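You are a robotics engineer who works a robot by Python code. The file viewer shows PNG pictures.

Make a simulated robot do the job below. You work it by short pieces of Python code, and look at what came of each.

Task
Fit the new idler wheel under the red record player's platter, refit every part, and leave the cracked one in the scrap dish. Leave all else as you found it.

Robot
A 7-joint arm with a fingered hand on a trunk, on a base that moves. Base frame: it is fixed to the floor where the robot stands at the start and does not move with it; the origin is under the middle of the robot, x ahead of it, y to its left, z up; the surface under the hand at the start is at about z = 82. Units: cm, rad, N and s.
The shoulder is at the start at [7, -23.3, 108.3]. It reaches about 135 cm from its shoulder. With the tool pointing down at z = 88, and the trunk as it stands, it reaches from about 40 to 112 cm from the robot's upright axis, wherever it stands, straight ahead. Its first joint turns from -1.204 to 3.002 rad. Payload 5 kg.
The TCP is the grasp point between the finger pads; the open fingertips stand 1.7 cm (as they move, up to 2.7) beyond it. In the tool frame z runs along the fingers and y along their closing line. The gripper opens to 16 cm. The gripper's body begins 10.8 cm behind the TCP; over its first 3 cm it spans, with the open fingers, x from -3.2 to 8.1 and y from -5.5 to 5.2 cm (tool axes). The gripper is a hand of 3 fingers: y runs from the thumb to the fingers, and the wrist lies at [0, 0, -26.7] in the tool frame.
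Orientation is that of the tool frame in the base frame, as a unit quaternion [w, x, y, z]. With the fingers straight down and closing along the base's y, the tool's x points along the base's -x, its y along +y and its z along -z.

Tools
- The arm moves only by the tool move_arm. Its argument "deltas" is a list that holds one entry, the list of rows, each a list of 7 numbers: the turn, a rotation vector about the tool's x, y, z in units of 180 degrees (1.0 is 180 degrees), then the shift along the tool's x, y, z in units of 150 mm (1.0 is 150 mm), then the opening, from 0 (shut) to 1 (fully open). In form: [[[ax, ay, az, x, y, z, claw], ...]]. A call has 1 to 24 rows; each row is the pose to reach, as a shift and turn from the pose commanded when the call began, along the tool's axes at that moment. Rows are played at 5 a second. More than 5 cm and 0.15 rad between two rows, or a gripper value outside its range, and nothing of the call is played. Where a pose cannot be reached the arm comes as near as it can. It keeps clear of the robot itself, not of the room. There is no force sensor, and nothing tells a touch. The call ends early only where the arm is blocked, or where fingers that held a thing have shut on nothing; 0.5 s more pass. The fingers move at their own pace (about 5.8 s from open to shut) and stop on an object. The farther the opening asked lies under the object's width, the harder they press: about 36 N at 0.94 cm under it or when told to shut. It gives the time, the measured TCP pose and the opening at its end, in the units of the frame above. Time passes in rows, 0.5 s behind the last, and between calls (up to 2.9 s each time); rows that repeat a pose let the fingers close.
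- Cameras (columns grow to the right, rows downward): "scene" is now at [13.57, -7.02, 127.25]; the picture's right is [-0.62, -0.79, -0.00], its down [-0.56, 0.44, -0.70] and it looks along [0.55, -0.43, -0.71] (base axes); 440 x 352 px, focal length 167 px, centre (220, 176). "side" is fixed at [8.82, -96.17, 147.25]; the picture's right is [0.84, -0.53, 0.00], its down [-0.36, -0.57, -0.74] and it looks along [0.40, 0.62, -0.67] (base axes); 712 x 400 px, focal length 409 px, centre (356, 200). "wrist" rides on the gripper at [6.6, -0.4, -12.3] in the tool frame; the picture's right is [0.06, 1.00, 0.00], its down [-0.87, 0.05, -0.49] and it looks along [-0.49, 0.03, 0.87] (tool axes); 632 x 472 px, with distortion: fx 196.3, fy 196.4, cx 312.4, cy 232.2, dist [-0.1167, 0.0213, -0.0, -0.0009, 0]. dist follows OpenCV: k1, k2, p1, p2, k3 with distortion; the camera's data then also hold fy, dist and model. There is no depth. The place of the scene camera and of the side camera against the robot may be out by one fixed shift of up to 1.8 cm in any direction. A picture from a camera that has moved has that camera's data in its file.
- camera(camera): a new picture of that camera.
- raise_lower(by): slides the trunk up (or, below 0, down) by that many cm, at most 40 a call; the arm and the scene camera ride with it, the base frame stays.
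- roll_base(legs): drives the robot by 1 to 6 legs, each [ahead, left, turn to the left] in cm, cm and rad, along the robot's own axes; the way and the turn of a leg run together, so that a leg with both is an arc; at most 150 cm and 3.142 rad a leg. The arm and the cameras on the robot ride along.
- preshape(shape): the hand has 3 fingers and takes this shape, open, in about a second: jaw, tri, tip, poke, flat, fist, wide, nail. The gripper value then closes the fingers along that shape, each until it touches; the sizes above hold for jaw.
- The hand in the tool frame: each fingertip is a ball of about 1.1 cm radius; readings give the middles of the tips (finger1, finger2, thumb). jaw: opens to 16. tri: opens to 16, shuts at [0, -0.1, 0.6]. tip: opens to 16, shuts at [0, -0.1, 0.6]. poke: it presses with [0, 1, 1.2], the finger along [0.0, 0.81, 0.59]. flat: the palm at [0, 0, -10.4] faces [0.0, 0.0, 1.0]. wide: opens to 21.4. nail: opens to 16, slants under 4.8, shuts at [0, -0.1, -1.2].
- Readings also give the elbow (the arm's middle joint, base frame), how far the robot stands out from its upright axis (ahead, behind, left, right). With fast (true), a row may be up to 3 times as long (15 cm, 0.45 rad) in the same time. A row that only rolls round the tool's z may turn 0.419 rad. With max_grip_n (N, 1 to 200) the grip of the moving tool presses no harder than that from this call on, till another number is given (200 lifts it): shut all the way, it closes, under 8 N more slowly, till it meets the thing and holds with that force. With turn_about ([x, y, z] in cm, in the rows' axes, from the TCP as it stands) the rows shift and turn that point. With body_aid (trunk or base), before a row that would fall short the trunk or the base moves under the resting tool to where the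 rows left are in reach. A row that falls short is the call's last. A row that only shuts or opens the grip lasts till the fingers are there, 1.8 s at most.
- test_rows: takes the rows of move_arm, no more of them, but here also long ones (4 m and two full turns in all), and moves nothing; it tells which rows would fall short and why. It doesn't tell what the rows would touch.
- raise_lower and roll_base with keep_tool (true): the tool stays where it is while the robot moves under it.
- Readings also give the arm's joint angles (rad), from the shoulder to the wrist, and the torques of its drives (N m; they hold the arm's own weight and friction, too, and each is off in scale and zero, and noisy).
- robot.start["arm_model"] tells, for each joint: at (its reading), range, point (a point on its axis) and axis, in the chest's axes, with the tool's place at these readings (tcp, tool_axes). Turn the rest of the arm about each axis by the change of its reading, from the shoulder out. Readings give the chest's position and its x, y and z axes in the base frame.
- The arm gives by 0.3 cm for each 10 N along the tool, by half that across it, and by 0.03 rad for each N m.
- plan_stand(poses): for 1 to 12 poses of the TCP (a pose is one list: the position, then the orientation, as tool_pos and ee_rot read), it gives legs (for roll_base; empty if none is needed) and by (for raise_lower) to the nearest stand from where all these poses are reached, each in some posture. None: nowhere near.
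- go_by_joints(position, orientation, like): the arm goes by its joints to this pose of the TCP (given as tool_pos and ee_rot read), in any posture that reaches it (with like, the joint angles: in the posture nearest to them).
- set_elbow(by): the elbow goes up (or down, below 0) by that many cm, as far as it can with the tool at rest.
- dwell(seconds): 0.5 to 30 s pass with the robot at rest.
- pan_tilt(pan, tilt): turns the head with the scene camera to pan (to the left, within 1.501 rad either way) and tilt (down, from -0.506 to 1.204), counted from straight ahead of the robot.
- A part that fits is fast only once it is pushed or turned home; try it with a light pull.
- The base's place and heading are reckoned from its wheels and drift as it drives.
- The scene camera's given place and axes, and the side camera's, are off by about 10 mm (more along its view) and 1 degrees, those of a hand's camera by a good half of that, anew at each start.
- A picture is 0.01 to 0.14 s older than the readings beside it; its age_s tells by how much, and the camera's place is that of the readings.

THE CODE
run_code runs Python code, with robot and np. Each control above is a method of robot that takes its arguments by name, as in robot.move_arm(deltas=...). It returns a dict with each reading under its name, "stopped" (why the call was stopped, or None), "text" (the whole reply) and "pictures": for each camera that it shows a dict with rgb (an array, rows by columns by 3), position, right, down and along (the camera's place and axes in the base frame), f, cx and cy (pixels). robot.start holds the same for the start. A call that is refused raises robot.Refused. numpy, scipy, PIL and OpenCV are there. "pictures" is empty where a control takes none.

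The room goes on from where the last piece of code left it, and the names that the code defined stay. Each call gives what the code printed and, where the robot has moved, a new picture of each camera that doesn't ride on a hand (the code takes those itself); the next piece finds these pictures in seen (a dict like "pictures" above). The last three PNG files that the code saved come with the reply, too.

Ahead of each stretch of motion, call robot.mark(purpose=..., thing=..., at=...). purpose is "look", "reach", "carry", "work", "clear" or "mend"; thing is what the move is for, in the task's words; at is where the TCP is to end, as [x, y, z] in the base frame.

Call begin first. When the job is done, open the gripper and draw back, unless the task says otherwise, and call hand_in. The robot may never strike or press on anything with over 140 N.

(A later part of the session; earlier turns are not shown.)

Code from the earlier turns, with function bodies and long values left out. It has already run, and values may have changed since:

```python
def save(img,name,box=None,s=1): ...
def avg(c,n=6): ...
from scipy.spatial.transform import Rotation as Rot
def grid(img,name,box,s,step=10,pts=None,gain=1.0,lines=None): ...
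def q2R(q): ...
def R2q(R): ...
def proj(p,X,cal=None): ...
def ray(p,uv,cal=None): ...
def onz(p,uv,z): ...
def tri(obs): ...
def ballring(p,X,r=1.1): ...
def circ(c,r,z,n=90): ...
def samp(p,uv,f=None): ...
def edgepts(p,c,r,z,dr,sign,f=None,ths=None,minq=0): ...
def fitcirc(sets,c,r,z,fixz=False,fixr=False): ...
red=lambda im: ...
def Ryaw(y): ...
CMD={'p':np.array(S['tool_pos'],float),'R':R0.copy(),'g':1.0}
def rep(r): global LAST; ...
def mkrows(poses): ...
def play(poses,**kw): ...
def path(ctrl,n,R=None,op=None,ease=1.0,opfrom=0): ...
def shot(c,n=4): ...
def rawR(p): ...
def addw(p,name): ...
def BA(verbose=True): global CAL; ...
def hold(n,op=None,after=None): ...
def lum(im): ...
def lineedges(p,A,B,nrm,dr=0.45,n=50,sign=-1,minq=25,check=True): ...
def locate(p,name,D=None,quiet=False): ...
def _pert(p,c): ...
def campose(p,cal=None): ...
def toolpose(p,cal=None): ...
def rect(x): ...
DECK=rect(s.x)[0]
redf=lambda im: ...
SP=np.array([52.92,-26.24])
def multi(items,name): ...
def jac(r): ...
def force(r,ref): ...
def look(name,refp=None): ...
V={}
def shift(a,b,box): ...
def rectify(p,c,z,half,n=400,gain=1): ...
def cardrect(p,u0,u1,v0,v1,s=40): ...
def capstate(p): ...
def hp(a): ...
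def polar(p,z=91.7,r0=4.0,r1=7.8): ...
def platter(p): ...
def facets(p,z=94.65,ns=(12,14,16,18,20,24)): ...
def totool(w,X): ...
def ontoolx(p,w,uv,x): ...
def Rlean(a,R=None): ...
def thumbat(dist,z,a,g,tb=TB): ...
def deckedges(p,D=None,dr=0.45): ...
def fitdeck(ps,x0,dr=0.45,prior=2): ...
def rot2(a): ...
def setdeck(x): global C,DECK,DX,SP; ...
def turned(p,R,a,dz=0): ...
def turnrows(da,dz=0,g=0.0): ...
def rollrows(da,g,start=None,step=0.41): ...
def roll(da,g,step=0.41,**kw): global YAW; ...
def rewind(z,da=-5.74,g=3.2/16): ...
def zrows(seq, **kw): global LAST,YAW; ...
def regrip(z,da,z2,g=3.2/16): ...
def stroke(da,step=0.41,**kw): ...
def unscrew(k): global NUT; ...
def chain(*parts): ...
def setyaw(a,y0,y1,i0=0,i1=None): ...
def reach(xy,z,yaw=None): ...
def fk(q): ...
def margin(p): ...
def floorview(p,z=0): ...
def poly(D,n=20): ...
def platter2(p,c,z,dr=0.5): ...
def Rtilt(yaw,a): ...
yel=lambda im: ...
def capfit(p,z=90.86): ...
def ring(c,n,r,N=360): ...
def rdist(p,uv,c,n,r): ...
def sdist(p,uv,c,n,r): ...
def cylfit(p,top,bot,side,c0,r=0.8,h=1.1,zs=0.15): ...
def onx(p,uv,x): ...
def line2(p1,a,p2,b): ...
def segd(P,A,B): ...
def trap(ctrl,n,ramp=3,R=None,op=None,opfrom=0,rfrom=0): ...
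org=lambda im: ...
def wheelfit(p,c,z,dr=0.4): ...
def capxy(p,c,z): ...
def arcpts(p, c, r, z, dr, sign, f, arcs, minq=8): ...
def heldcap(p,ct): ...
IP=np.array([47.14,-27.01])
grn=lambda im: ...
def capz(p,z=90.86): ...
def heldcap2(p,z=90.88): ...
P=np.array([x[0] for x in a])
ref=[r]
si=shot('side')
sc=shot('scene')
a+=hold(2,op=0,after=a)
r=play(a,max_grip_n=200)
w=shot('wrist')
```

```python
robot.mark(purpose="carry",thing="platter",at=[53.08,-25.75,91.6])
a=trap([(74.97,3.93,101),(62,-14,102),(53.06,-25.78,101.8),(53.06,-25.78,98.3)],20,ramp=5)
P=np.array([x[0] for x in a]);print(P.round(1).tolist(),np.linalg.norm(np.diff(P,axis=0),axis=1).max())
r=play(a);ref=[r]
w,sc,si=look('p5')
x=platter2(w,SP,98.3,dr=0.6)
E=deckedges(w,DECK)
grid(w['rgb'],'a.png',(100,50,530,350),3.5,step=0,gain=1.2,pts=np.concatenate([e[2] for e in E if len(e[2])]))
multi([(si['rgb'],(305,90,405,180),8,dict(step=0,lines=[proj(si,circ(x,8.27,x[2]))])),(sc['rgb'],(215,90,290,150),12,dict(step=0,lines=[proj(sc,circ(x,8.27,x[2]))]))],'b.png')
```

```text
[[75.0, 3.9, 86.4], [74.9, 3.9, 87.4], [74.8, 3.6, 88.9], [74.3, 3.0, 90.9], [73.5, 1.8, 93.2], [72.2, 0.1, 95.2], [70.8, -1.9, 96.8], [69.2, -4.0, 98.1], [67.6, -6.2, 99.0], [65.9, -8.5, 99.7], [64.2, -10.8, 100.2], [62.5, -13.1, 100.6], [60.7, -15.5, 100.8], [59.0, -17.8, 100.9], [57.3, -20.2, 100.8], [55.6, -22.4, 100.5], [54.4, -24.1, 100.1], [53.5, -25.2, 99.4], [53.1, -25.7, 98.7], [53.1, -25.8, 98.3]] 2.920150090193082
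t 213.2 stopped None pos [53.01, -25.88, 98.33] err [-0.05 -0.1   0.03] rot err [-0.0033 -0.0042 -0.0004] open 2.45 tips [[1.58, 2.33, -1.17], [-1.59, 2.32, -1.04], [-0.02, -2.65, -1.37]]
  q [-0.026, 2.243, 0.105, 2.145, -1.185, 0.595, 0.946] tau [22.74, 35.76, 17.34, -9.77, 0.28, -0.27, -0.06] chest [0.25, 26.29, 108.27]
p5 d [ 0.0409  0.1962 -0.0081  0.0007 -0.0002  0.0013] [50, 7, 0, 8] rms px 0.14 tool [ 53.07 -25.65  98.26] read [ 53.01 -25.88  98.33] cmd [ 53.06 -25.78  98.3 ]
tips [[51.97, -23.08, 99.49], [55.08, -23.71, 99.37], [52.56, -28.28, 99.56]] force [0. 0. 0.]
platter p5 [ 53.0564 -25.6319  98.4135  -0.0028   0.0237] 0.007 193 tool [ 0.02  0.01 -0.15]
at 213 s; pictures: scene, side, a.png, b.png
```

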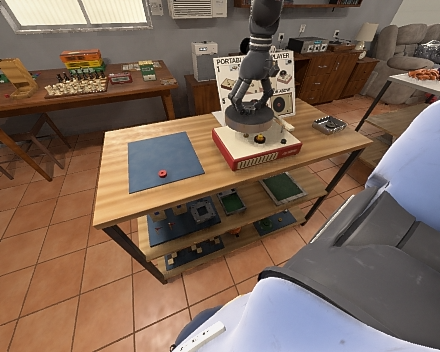

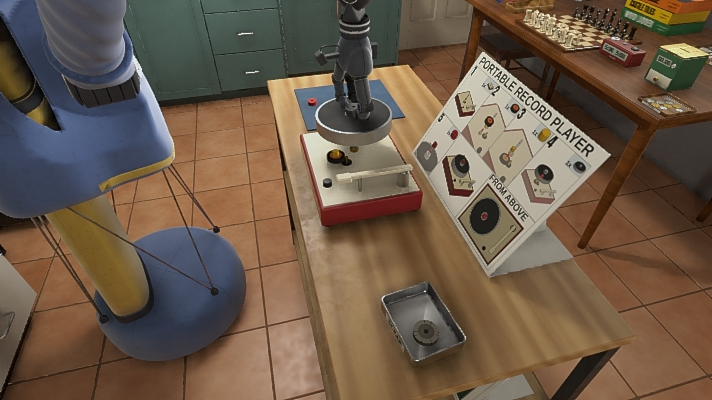

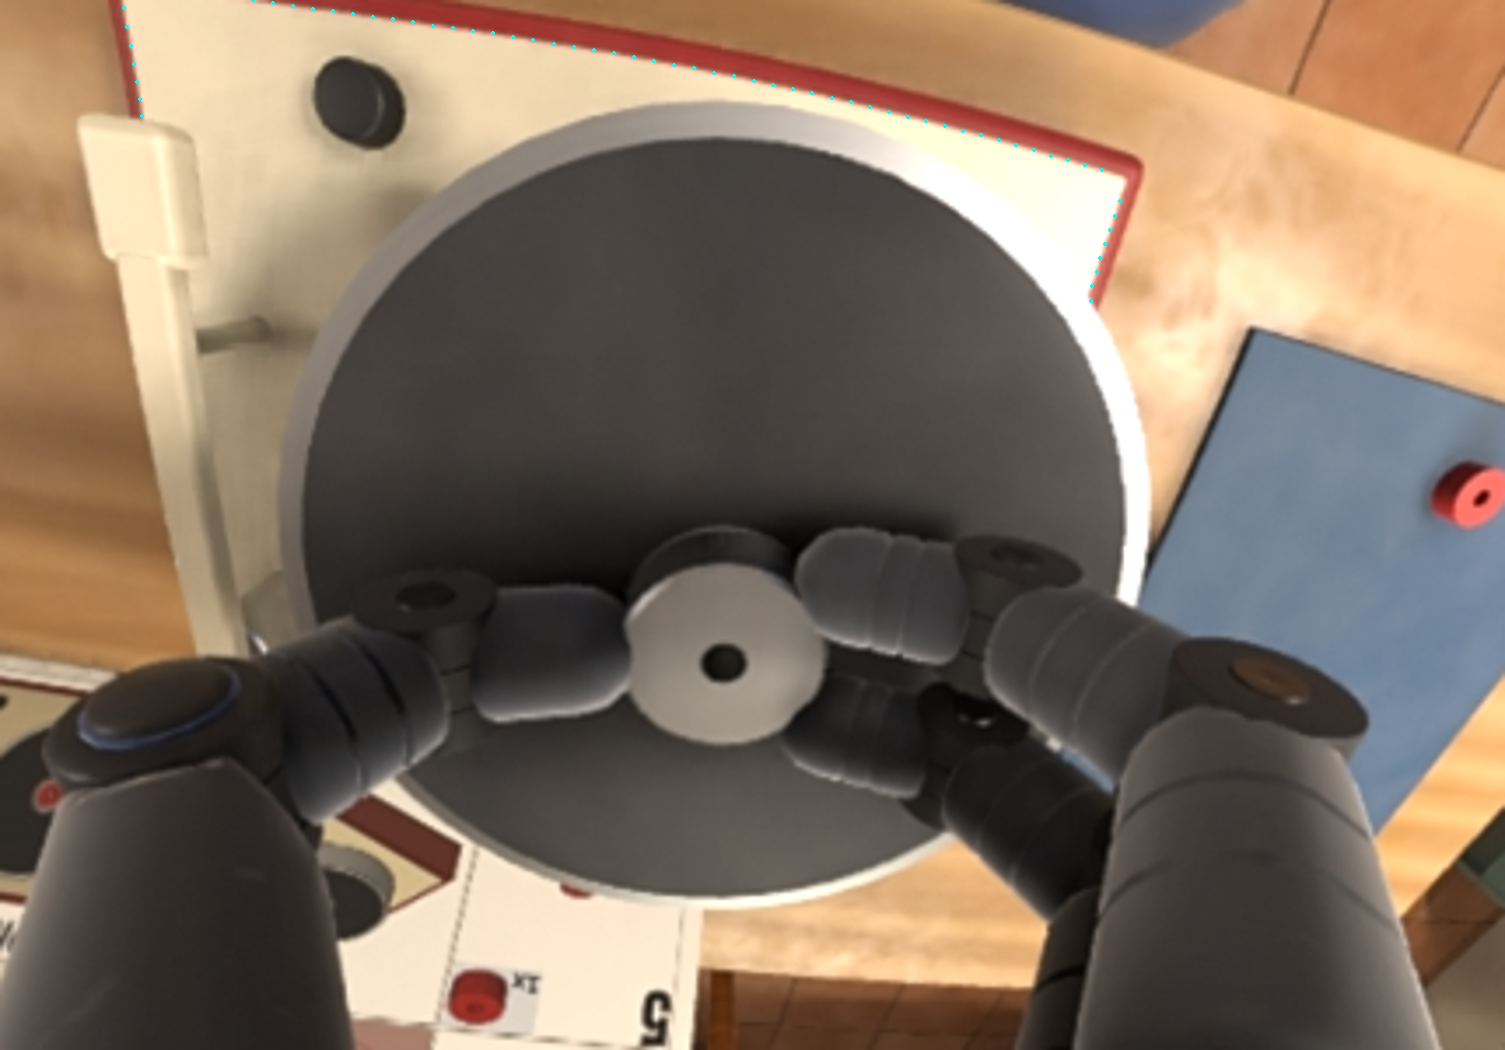

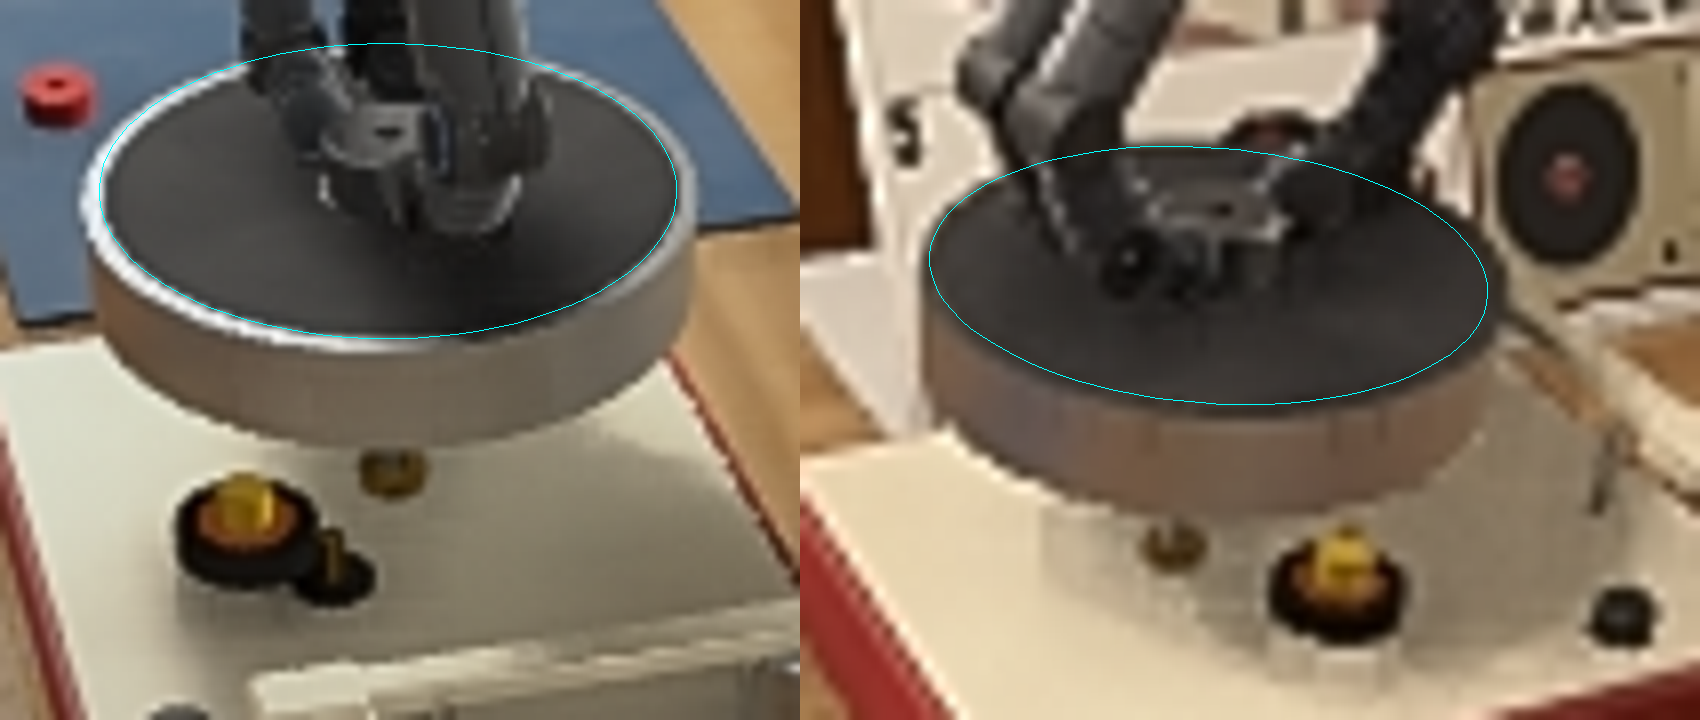

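```python
for n in ('y8','y9','n6'):
    p=V[n][0];e=arcpts(p,SP,1.0,88.56,.3,-1,lambda im:-im[...,2],[(-150,-70,15),(70,150,15)]);print(n,fitcirc([(p,e)],SP,1.0,88.56,fixz=True))
Rn=Rot.from_rotvec([0.0237,0.003,0]).as_matrix()@CMD['R']
p0=CMD['p']+[0.025,-0.10,0]
a=[(p0+[0,0,-0.25],Rn,0),(p0+[0,0,-0.5],Rn,0)]
r=play(a)
w,sc,si=look('p6')
x=platter2(w,SP,97.9,dr=0.6)
```

```text
y8 (array([ 53.187, -25.731,   1.1  ,  88.56 ]), 0.072)
y9 (array([ 53.186, -25.697,   1.106,  88.56 ]), 0.063)
n6 (array([ 53.182, -25.697,   1.115,  88.56 ]), 0.111)
t 213.9 stopped None pos [53.09, -25.78, 97.67] err [ 0.01  0.1  -0.13] rot err [-0.0041  0.0006 -0.0002] open 2.45 tips [[1.58, 2.33, -1.17], [-1.59, 2.32, -1.04], [-0.02, -2.65, -1.37]]
  q [-0.024, 2.225, 0.096, 2.138, -1.182, 0.604, 0.935] tau [22.49, 37.51, 18.0, -9.78, 0.44, -0.19, 0.03] chest [0.25, 26.27, 108.26]
p6 d [-0.0012  0.2198  0.0386  0.0006 -0.0001  0.0028] [50, 7, 0, 7] rms px 0.06 tool [ 53.07 -25.74  97.74] read [ 53.09 -25.78  97.67] cmd [ 53.08 -25.88  97.8 ]
tips [[51.97, -23.21, 99.05], [55.08, -23.84, 98.9], [52.56, -28.41, 98.97]] force [0.  0.5 1.4]
platter p6 [ 53.0484 -25.7323  97.89     0.0017  -0.0043] 0.0077 195 tool [ 0.02  0.01 -0.15]
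at 214 s; pictures: scene, side
```

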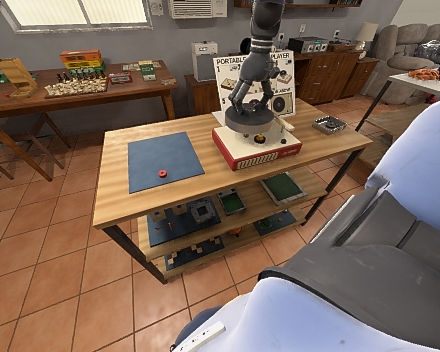

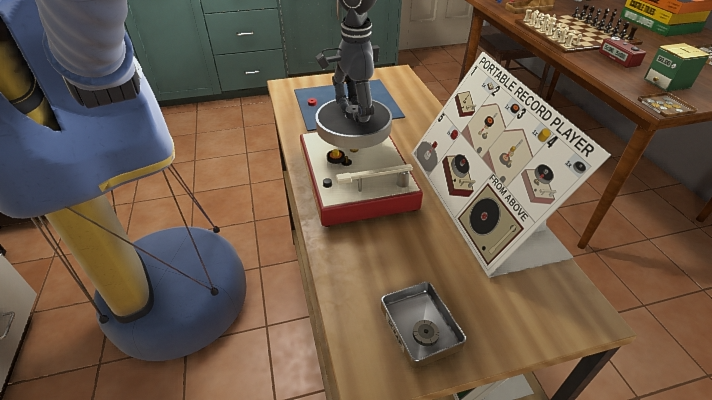

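```python
ref=[r]
p0=CMD['p']+[0.04,0.0,0]
a=[(p0+[0,0,-z],CMD['R'],0) for z in (0.25,0.55,0.9)]
r=play(a)
w,sc,si=look('p7')
x=platter2(w,SP,97.0,dr=0.6)
```

```text
t 215.0 stopped None pos [52.99, -25.82, 96.84] err [-0.13  0.06 -0.06] rot err [-0.0045 -0.0034 -0.0003] open 2.43 tips [[1.58, 2.33, -1.17], [-1.59, 2.32, -1.04], [-0.02, -2.65, -1.37]]
  q [-0.033, 2.217, 0.093, 2.142, -1.176, 0.588, 0.941] tau [22.91, 38.14, 18.58, -9.66, 0.49, -0.02, 0.06] chest [0.24, 26.27, 108.26]
p7 d [ 0.1316  0.181  -0.0511  0.0008 -0.0004  0.0015] [50, 6, 0, 9] rms px 0.15 tool [ 53.11 -25.78  96.83] read [ 52.99 -25.82  96.84] cmd [ 53.12 -25.88  96.9 ]
tips [[52.01, -23.25, 98.14], [55.12, -23.88, 97.98], [52.6, -28.45, 98.06]] force [-0.4  0.5  1.2]
platter p7 [ 53.0885 -25.7741  96.9796   0.0034  -0.0033] 0.008 196 tool [ 0.02  0.01 -0.15]
at 215 s; pictures: scene, side
```

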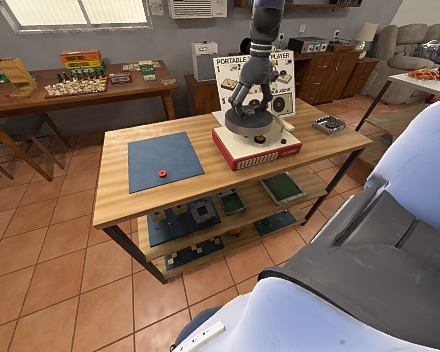

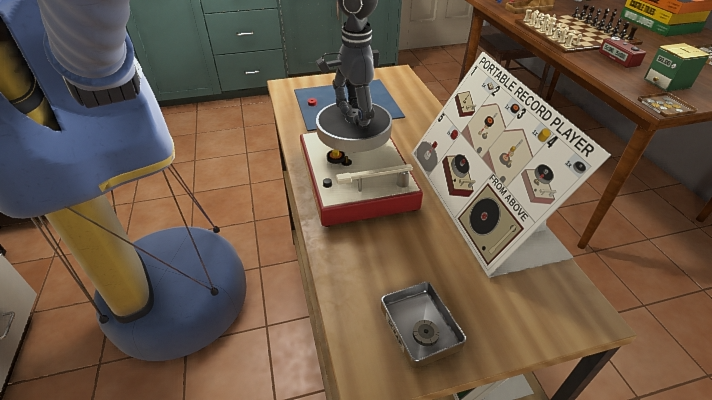

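```python
Rn=Rot.from_rotvec([-0.003,-0.003,0]).as_matrix()@CMD['R']
p0=CMD['p']+[0.0,0.035,0]
a=[(p0+[0,0,-z],Rn,0) for z in (0.3,0.7,1.2)]
r=play(a)
w,sc,si=look('p8')
x=platter2(w,SP,95.8,dr=0.6)
if abs(x[2]-95.78)<0.12:
    p0=CMD['p']+np.r_[0.7*(np.array([53.09,-25.73])-x[:2]),0]
    a=[(p0+[0,0,-z],Rn,0) for z in (0.5,1.3,2.1,2.8,3.3)]
    r=play(a)
    w,sc,si=look('p9')
    x=platter2(w,SP,92.5,dr=0.6)
grid(w['rgb'],'a.png',(150,100,480,380),3,step=0,gain=1.3)
```

```text
t 215.9 stopped None pos [53.01, -25.83, 95.65] err [-0.12  0.02 -0.05] rot err [-0.0035 -0.0002 -0.0003] open 2.43 tips [[1.58, 2.33, -1.17], [-1.52, 2.17, -1.08], [0.04, -2.67, -1.32]]
  q [-0.044, 2.206, 0.089, 2.154, -1.166, 0.562, 0.951] tau [23.23, 37.87, 18.43, -9.58, 0.24, -0.56, -0.02] chest [0.26, 26.27, 108.25]
p8 d [ 0.0361  0.0879 -0.0705  0.0007 -0.0003  0.0017] [50, 6, 0, 10] rms px 0.06 tool [ 53.13 -25.75  95.58] read [ 53.01 -25.83  95.65] cmd [ 53.12 -25.85  95.7 ]
tips [[52.03, -23.21, 96.86], [55.04, -23.98, 96.76], [52.56, -28.42, 96.76]] force [ 0.4 -1.2  0.1]
platter p8 [ 53.1091 -25.7621  95.7189   0.0094  -0.0076] 0.0066 197 tool [ 0.02 -0.01 -0.14]
t 217.1 stopped None pos [53.13, -25.79, 92.25] err [ 0.02  0.03 -0.15] rot err [-0.0035 -0.0002 -0.0003] open 2.42 tips [[1.58, 2.33, -1.17], [-1.52, 2.17, -1.08], [0.04, -2.67, -1.32]]
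  q [-0.077, 2.176, 0.077, 2.173, -1.143, 0.504, 0.967] tau [23.1, 38.01, 18.34, -9.29, 0.09, -0.96, 0.04] chest [0.24, 26.3, 108.26]
p9 d [ 0.1417  0.0895 -0.029   0.0021 -0.0004  0.0007] [43, 26, 3, 16] rms px 0.15 tool [ 53.13 -25.77  92.33] read [ 53.13 -25.79  92.25] cmd [ 53.11 -25.82  92.4 ]
tips [[52.04, -23.23, 93.63], [55.04, -24.0, 93.52], [52.55, -28.44, 93.51]] force [ 1.1 -2.3 -1.2]
platter p9 [ 53.1097 -25.7746  92.4761   0.0027  -0.005 ] 0.0065 196 tool [ 0.02 -0.01 -0.14]
at 217 s; pictures: scene, side, a.png
```

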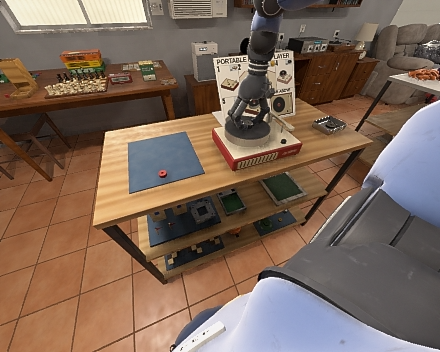

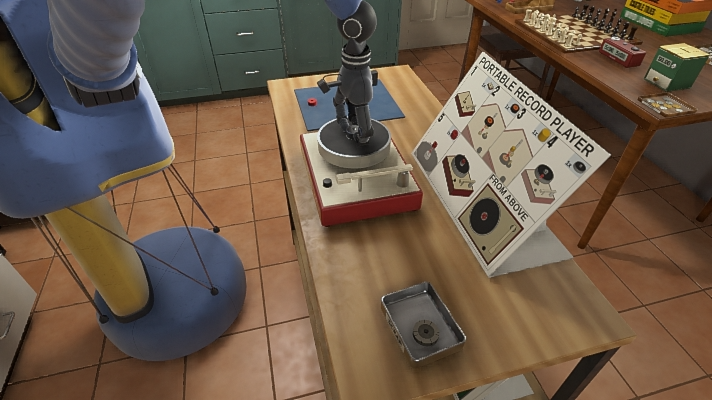

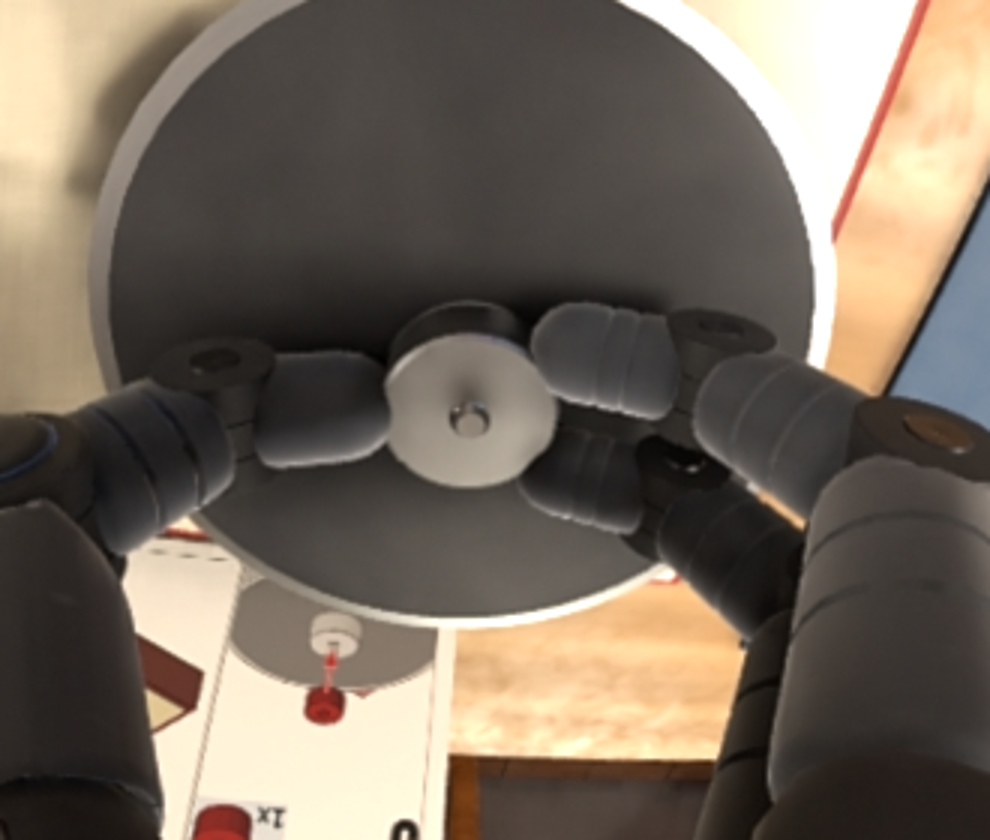

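```python
p0=CMD['p']+[-0.02,0.04,0]
a=[(p0+[0,0,-z],CMD['R'],0) for z in (0.4,0.72,0.92)]
r=play(a)
w,sc,si=look('p10')
x=platter2(w,SP,91.7,dr=0.6)
if x[2]<91.78:
    robot.mark(purpose="clear",thing="platter",at=[53.09,-25.78,96])
    r=play(hold(2,op=4.8))
    w,sc,si=look('p11')
    x=platter2(w,SP,91.7,dr=0.6)
multi([(w['rgb'],(265,195,350,275),10,dict(step=5,gain=1.2)),(V['h2'][0]['rgb'],(265,195,350,275),10,dict(step=5,gain=1.2))],'a.png')
```

```text
t 218.0 stopped None pos [53.08, -25.85, 91.57] err [-0.01 -0.07  0.09] rot err [-0.0057 -0.002  -0.0004] open 2.43 tips [[1.58, 2.33, -1.17], [-1.52, 2.17, -1.08], [0.04, -2.67, -1.32]]
  q [-0.086, 2.169, 0.075, 2.178, -1.138, 0.489, 0.97] tau [21.82, 36.89, 16.94, -8.17, 0.44, -0.22, 0.04] chest [0.23, 26.29, 108.27]
p10 d [ 0.082   0.123  -0.041   0.0009 -0.0001  0.0017] [40, 25, 4, 18] rms px 0.17 tool [ 53.09 -25.73  91.55] read [ 53.08 -25.85  91.57] cmd [ 53.09 -25.78  91.48]
tips [[51.99, -23.2, 92.84], [54.99, -23.96, 92.74], [52.51, -28.41, 92.74]] force [-0.   0.2 -3.6]
platter p10 [ 53.066  -25.7537  91.6992   0.0004  -0.0033] 0.006 196 tool [ 0.02 -0.01 -0.15]
t 219.6 stopped None pos [53.19, -25.68, 91.71] err [0.1  0.1  0.23] rot err [-0.0096 -0.0016 -0.0004] open 4.89 tips [[1.52, 3.48, -1.17], [-1.46, 3.49, -1.13], [0.03, -3.94, -1.18]]
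  q [-0.089, 2.173, 0.079, 2.178, -1.138, 0.487, 0.972] tau [17.52, 35.72, 13.59, -7.43, 0.04, -0.4, -0.02] chest [0.13, 26.29, 108.28]
p11 d [ 0.1002  0.1455 -0.0615  0.0011 -0.0003  0.0016] [40, 24, 6, 21] rms px 0.12 tool [ 53.11 -25.64  91.66] read [ 53.19 -25.68  91.71] cmd [ 53.09 -25.78  91.48]
tips [[52.3, -21.99, 92.98], [55.22, -22.56, 92.94], [52.29, -29.55, 92.66]] force [ -0.3  -1.1 -10.4]
platter p11 [ 53.0715 -25.7524  91.6941   0.001   -0.0033] 0.0071 201 tool [ 0.02 -0.11 -0.04]
at 220 s; pictures: scene, side, a.png
```

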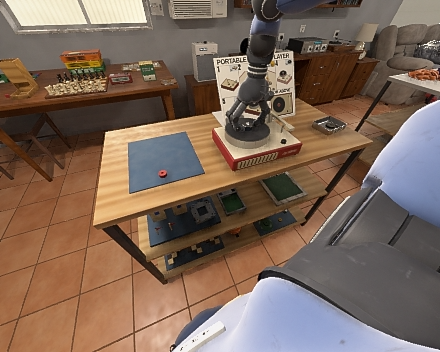

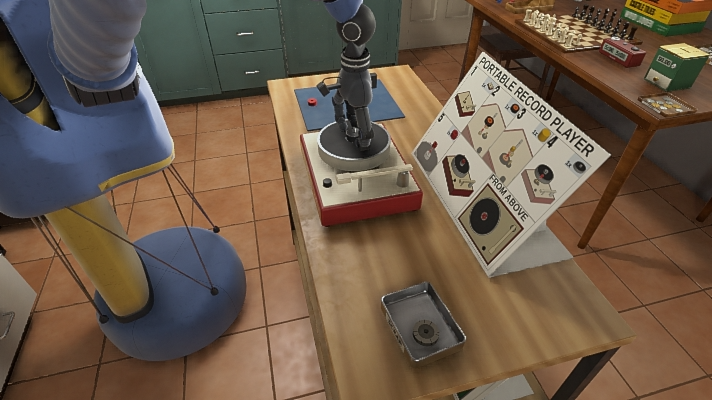

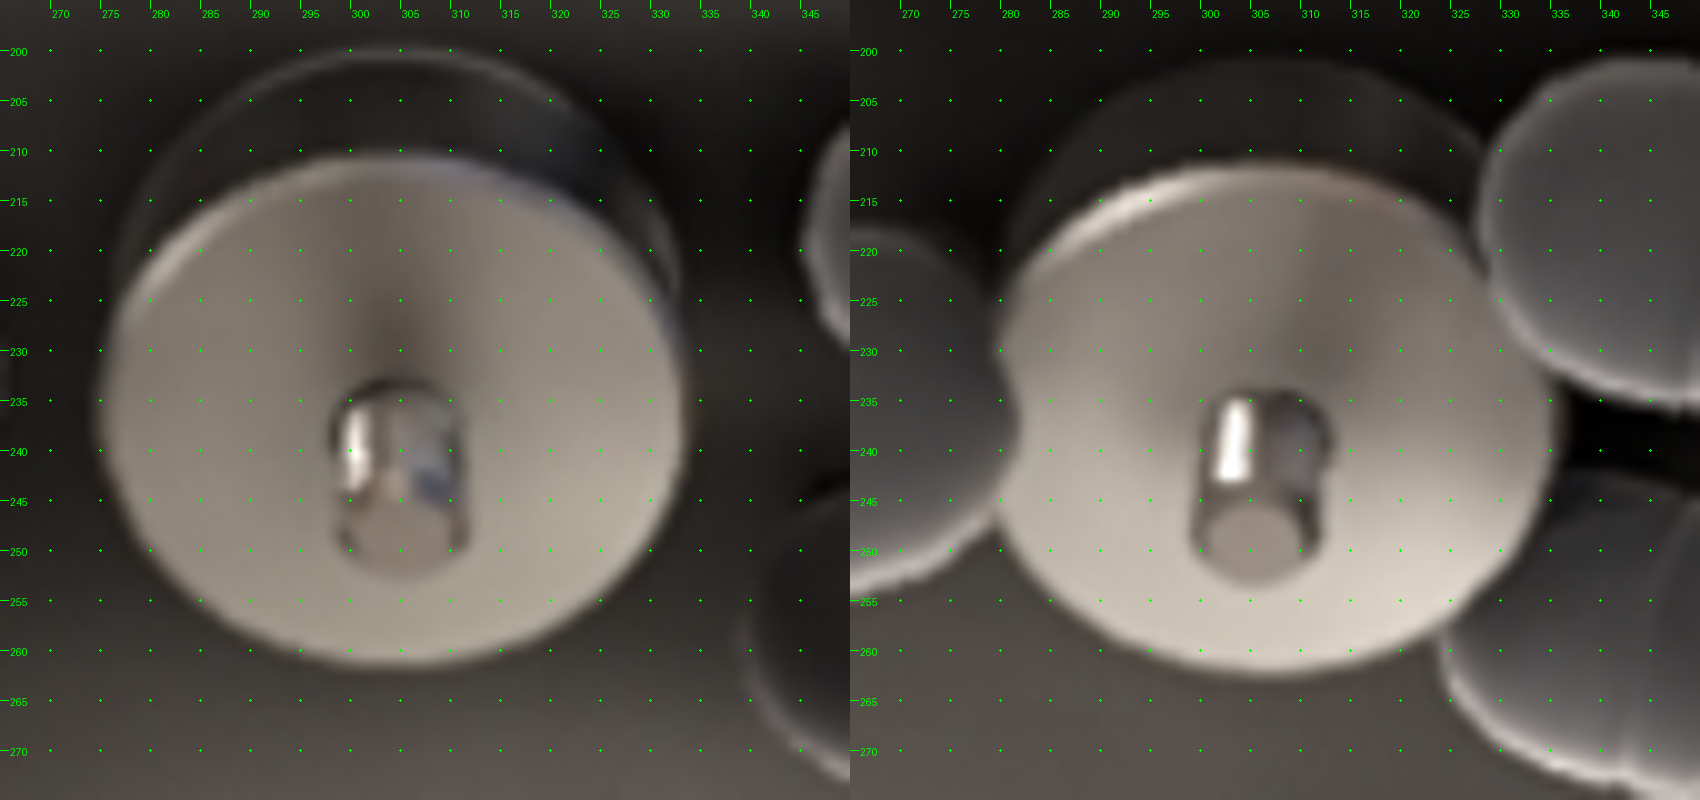

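```python
robot.mark(purpose="reach",thing="red nut",at=[59.0,9.0,82.5])
a=trap([(53.09,-25.78,103),(57,-3,103),(59,9,98),(59,9,86)],19,ramp=4,op=4.2,opfrom=5)
a=[(p,Rtilt(-0.2+2.1*np.clip((i-2)/15,0,1),0.056*np.clip(1-(i+1)/4,0,1)),g) for i,(p,R,g) in enumerate(a)]
P=np.array([x[0] for x in a]);print(P.round(1).tolist(),np.linalg.norm(np.diff(P,axis=0),axis=1).max())
r=play(a);ref=[r];YAW=1.9
w=shot('wrist');si=shot('side');sc=shot('scene');V['r1']=(w,sc,si)
grid(w['rgb'],'a.png',(250,170,370,270),10,step=5,gain=1.2,lines=[proj(w,circ((59.1,8.9),1.39,84.0))])
```

```text
[[53.1, -25.8, 92.0], [53.1, -25.6, 93.3], [53.3, -24.7, 95.2], [53.6, -22.8, 97.2], [54.0, -20.2, 98.7], [54.5, -17.3, 99.6], [55.0, -14.4, 100.1], [55.6, -11.3, 100.3], [56.1, -8.3, 100.2], [56.6, -5.4, 99.8], [57.1, -2.4, 99.1], [57.6, 0.4, 98.1], [58.0, 3.1, 96.7], [58.4, 5.4, 94.8], [58.7, 7.3, 92.4], [58.9, 8.5, 89.8], [59.0, 8.9, 87.8], [59.0, 9.0, 86.5], [59.0, 9.0, 86.0]] 3.053341411616588
t 223.7 stopped None pos [59.05, 9.05, 85.75] err [ 0.05  0.05 -0.25] rot err [-0.0065  0.0047  0.0018] open 4.15 tips [[1.48, 3.09, -1.25], [-1.5, 3.12, -1.17], [0.0, -3.26, -1.31]]
  q [-0.81, 2.517, 0.915, 2.257, -1.079, 0.363, -0.382] tau [41.32, 9.91, 14.91, -5.13, 0.16, -0.19, 0.02] chest [0.36, 26.44, 108.37]
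at 224 s; pictures: scene, side, a.png
```

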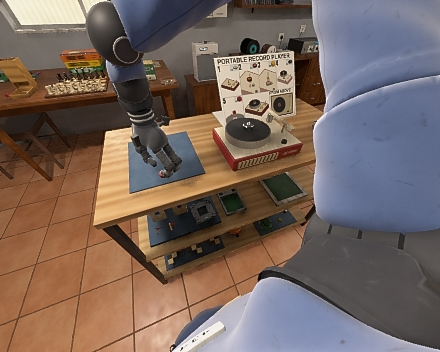

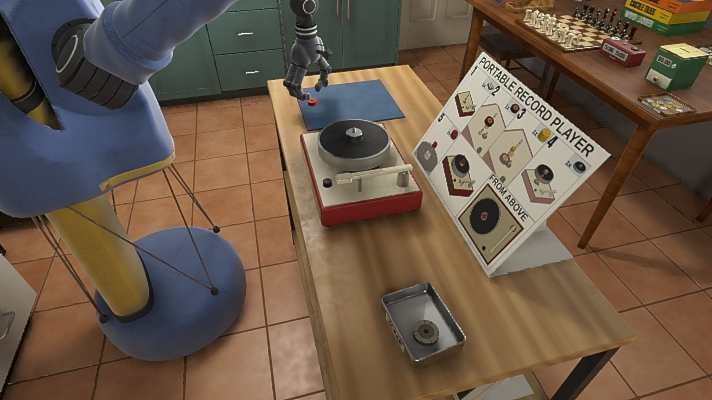

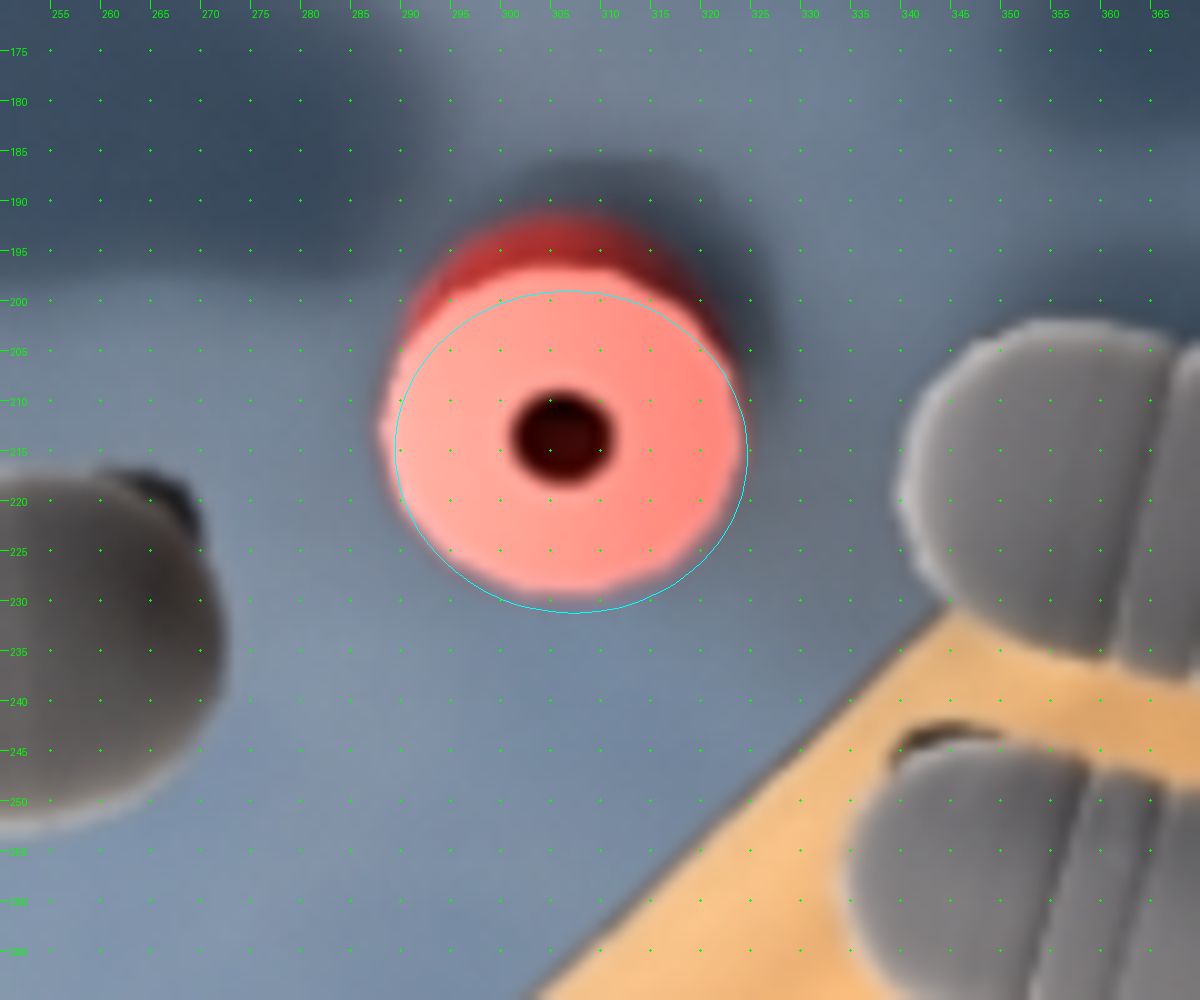

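```python
c=onz(w,(306.2,213.7),84.15);T,R=toolpose(w)
e=np.r_[arcpts(w,c,1.39,84.15,.25,-1,lambda im:im[...,0],[(90,270,40)]),arcpts(w,c,1.39,84.15,.25,-1,grn,[(-60,60,25)])]
print(c,fitcirc([(w,e)],c,1.39,84.15,fixr=True),fitcirc([(w,e)],c,1.39,84.15,fixz=True),T)
eb=arcpts(w,c,1.39,82.8,.3,-1,lambda im:im[...,0]-im[...,1],[(-60,60,25)]);print(fitcirc([(w,eb)],c,1.39,82.8,fixr=True,fixz=True))
d=c-T;print(d)
tgt=np.r_[CMD['p'][:2]+d[:2],82.66];print(tgt)
assert np.linalg.norm(d[:2])<0.4
a=path([np.r_[tgt[:2],84.5],tgt],4,op=3.6); a+=hold(1,after=a); a+=hold(2,op=0,after=a)
r=play(a,max_grip_n=8);print(force(r,ref))
w=shot('wrist');V['r2']=(w,)
grid(w['rgb'],'a.png',(250,190,370,290),10,step=5,gain=1.2)
```

```text
[59.25856103  8.69082447 84.15      ] (array([59.243,  8.726,  1.39 , 84.076]), 0.081) (array([59.253,  8.695,  1.383, 84.15 ]), 0.081) [59.10091434  8.92508648 85.79036199]
(array([59.287,  8.764,  1.39 , 82.8  ]), 0.232)
[ 0.15764669 -0.234262   -1.64036199]
[59.15764669  8.765738   82.66      ]
t 226.4 stopped None pos [59.29, 8.67, 82.55] err [ 0.13 -0.1  -0.11] rot err [-0.0033  0.0023  0.0002] open 1.78 tips [[1.48, 1.7, -1.14], [-1.58, 1.92, -1.03], [-0.02, -2.37, -1.34]]
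  q [-0.852, 2.522, 0.885, 2.258, -1.051, 0.304, -0.38] tau [41.44, 9.61, 15.26, -5.86, 0.28, -0.19, -0.03] chest [0.35, 26.44, 108.37]
[0.2 0.3 1.1]
at 226 s; pictures: scene, side, a.png
```

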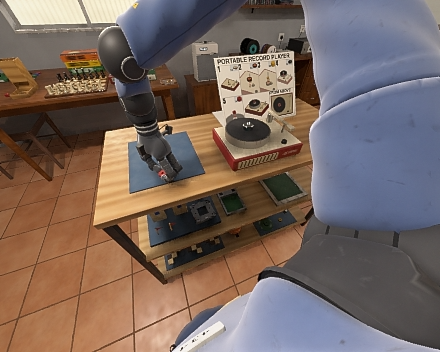

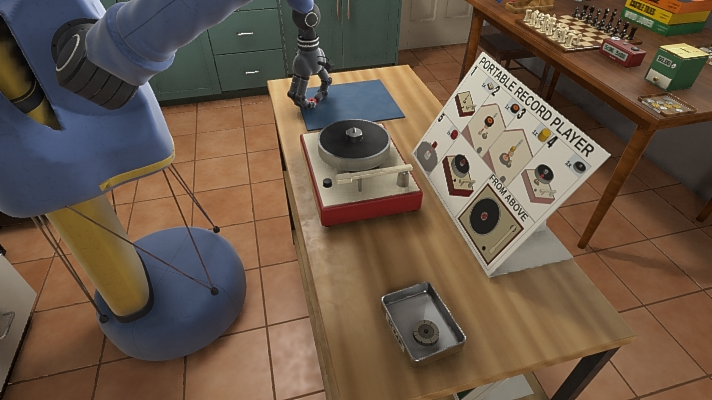

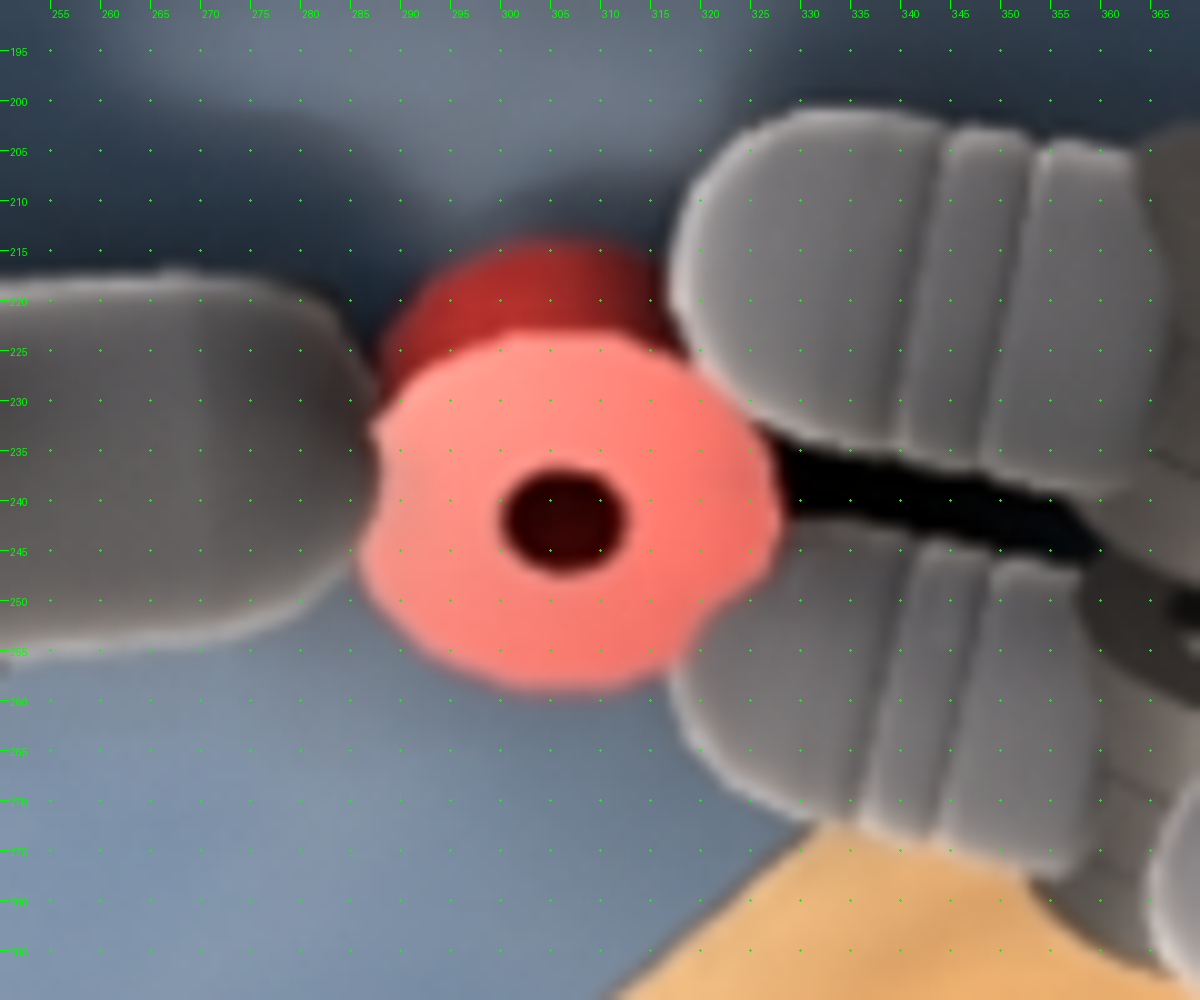

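```python
def nutfit(p,uv0=(306.3,242.1),zt=-1.65):
    T,R=toolpose(p);z=T[2]-zt;c=onz(p,uv0,z)
    for it in range(2):
        e=np.r_[arcpts(p,c,1.39,z,.2,-1,lambda im:im[...,0]-im[...,1],[(155,245,20),(75,105,6)]),arcpts(p,c,1.39,z,.2,-1,lambda im:im[...,0],[(-55,25,20)])]
        x,m=fitcirc([(p,e)],c,1.385,z,fixr=True);c=np.r_[x[:2],x[3]];z=x[3]
    eb=arcpts(p,c,1.39,z-1.35,.3,-1,lambda im:im[...,0]-im[...,1],[(-55,30,20)]);xb,mb=fitcirc([(p,eb)],c,1.385,z-1.35,fixr=True,fixz=True)
    eh=edgepts(p,c,.42,z,.2,1,lambda im:im[...,0]-im[...,1],minq=15);xh,_=fitcirc([(p,eh)],c,.42,z,fixz=True)
    print('nut top',c.round(3),m,'bottom-top',(xb[:2]-c[:2]).round(3),'hole',xh,'tool',totool(p,c).round(3),'px',proj(p,c).round(2))
    return c,np.r_[e,eb,eh]
c,e=nutfit(w)
ct=totool(w,c)
robot.mark(purpose="carry",thing="red nut",at=[53.08,-25.75,93.3])
tgt=np.r_[53.08,-25.76,96.15]-Ryaw(3.6)@ct
a=trap([(59.16,8.77,99),(55,-14,101),np.r_[tgt[:2],99],tgt],18,ramp=4)
a=setyaw(a,YAW,3.6,2,17)
P=np.array([x[0] for x in a]);print(P.round(1).tolist(),np.linalg.norm(np.diff(P,axis=0),axis=1).max())
r=play(a);ref=[r];YAW=3.6
w,sc,si=look('r3')
c,e=nutfit(w);platter2(w,SP,91.7)
multi([(w['rgb'],(265,195,350,275),10,dict(step=5,gain=1.2,pts=e)),(w['rgb'],(100,50,530,350),2,dict(step=0))],'a.png')
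```

```text
nut top [59.149  8.939 84.084] 0.177 bottom-top [0.034 0.014] hole [59.137  8.946  0.408 84.084] tool [-0.349  0.073 -1.481] px [306.3  242.12]
[[59.2, 8.8, 83.2], [59.1, 8.7, 84.5], [59.1, 8.2, 86.5], [58.9, 7.1, 89.2], [58.5, 5.3, 91.6], [58.1, 3.0, 93.7], [57.7, 0.4, 95.3], [57.2, -2.4, 96.5], [56.7, -5.3, 97.5], [56.2, -8.2, 98.1], [55.7, -11.2, 98.5], [55.2, -14.3, 98.7], [54.6, -17.3, 98.6], [54.2, -20.4, 98.2], [53.7, -23.1, 97.4], [53.5, -24.8, 96.3], [53.4, -25.5, 95.2], [53.4, -25.5, 94.7]] 3.0894582655577962
t 230.4 stopped None pos [53.36, -25.58, 94.62] err [-0.   -0.04 -0.05] rot err [-0.003  -0.0048 -0.0024] open 1.65 tips [[1.45, 1.55, -1.28], [-1.5, 1.97, -1.16], [0.03, -2.22, -1.33]]
  q [-0.094, 2.201, 0.143, 2.171, -1.203, 0.508, -2.819] tau [22.36, 36.27, 16.78, -7.51, 0.17, -0.31, 0.08] chest [0.06, 26.26, 108.31]
r3 d [-0.0031  0.0576 -0.031  -0.0012 -0.0007 -0.0003] [30, 0, 44, 50] rms px 0.13 tool [ 53.45 -25.45  94.55] read [ 53.36 -25.58  94.62] cmd [ 53.36 -25.54  94.67]
tips [[55.43, -26.2, 95.84], [52.97, -27.88, 95.71], [52.49, -23.44, 95.87]] force [0. 0. 0.]
nut top [ 53.166 -25.625  96.056] 0.184 bottom-top [-0.017 -0.014] hole [ 53.161 -25.658   0.399  96.056] tool [-0.328  0.036 -1.512] px [305.74 242.05]
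platter r3 [ 53.1592 -25.709   91.6589   0.0024  -0.0012] 0.0083 190 tool [-0.39  0.09  2.89]
at 230 s; pictures: scene, side, a.png
```

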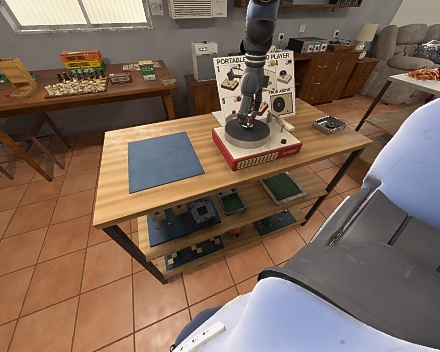

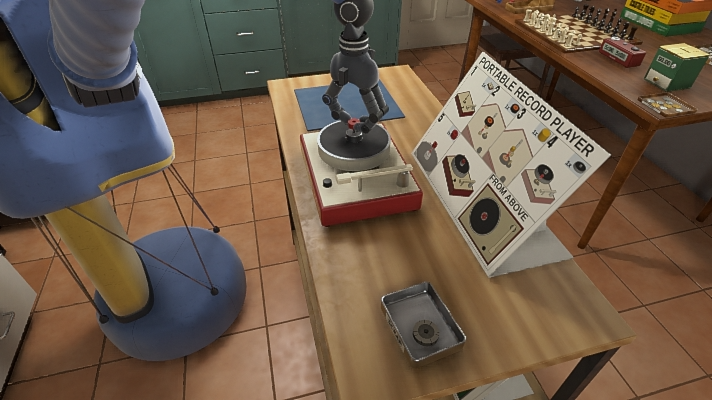

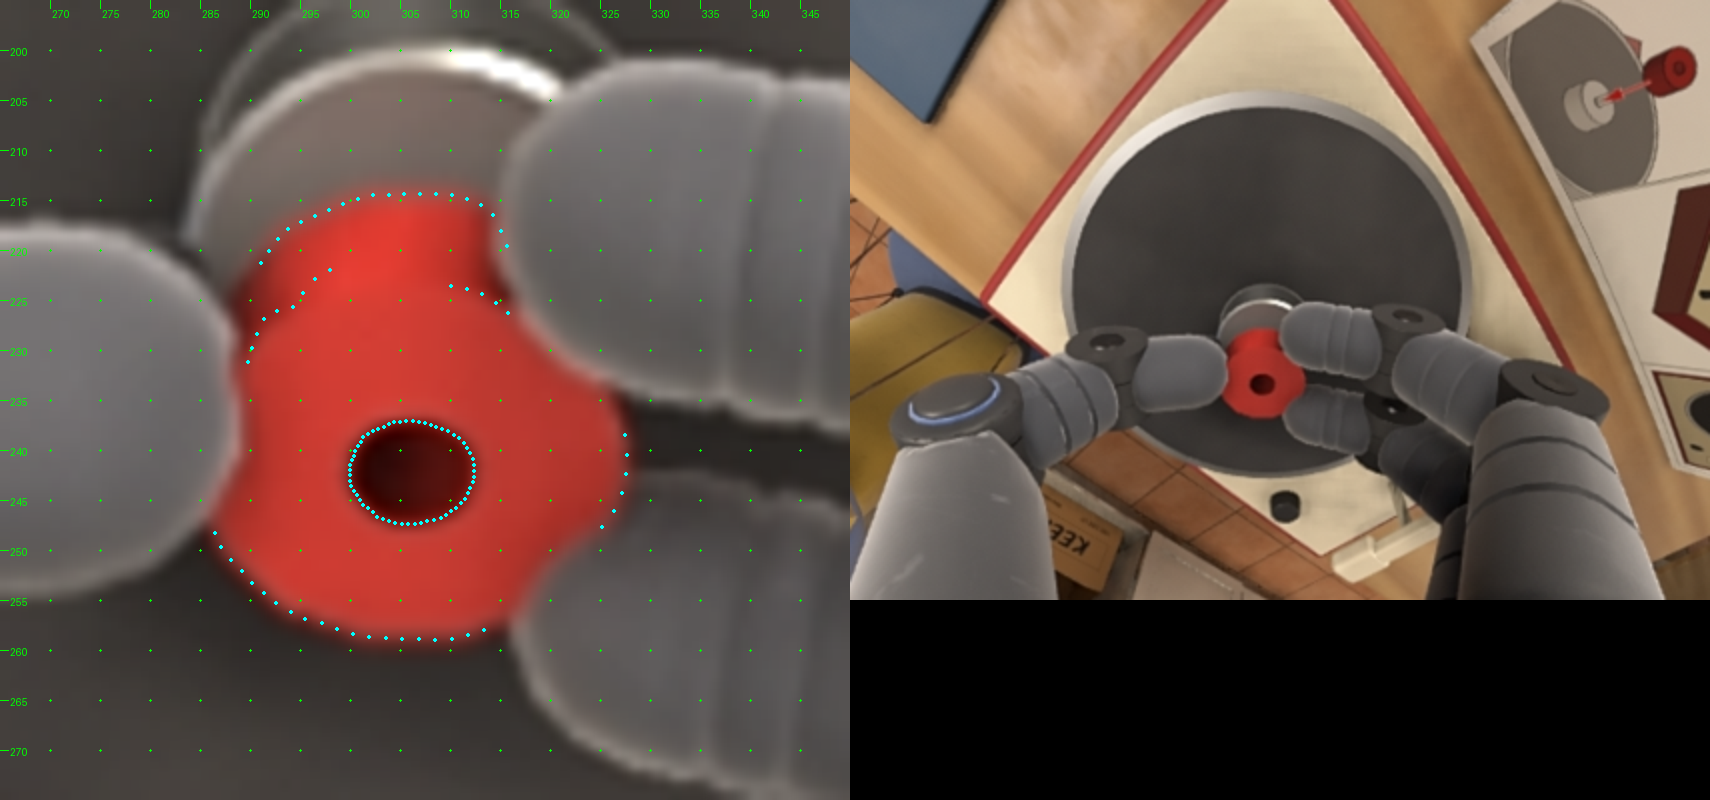

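```python
p0=CMD['p']+[-0.045,-0.08,0]
a=[(p0+[0,0,-z],CMD['R'],0) for z in (0.2,0.5,0.8)]
r=play(a)
w,sc,si=look('r4')
c,e=nutfit(w);platter2(w,SP,91.7)
multi([(w['rgb'],(265,195,350,275),10,dict(step=5,gain=1.4)),(si['rgb'],(330,110,380,145),16,dict(step=0))],'a.png')
```

```text
t 231.5 stopped None pos [53.46, -25.58, 93.91] err [0.14 0.04 0.04] rot err [-0.003  -0.0048 -0.0044] open 1.62 tips [[1.45, 1.55, -1.28], [-1.5, 1.97, -1.16], [0.03, -2.22, -1.33]]
  q [-0.103, 2.194, 0.14, 2.176, -1.196, 0.492, -2.813] tau [21.24, 36.53, 16.06, -8.4, 0.46, -0.18, -0.04] chest [0.05, 26.27, 108.31]
r4 d [ 0.0231  0.0539 -0.1125 -0.0015 -0.0009  0.0016] [28, 0, 43, 50] rms px 0.1 tool [ 53.44 -25.48  93.74] read [ 53.46 -25.58  93.91] cmd [ 53.32 -25.62  93.87]
tips [[55.41, -26.23, 95.03], [52.95, -27.91, 94.9], [52.48, -23.47, 95.06]] force [ 0.4  0.6 -0.2]
nut top [ 53.205 -25.629  95.336] 0.148 bottom-top [-0.041 -0.033] hole [ 53.2   -25.655   0.402  95.336] tool [-0.265  0.037 -1.598] px [305.76 241.94]
platter r4 [ 53.1534 -25.7147  91.6623   0.0012  -0.0017] 0.0074 195 tool [-0.37  0.07  2.08]
at 232 s; pictures: scene, side, a.png
```

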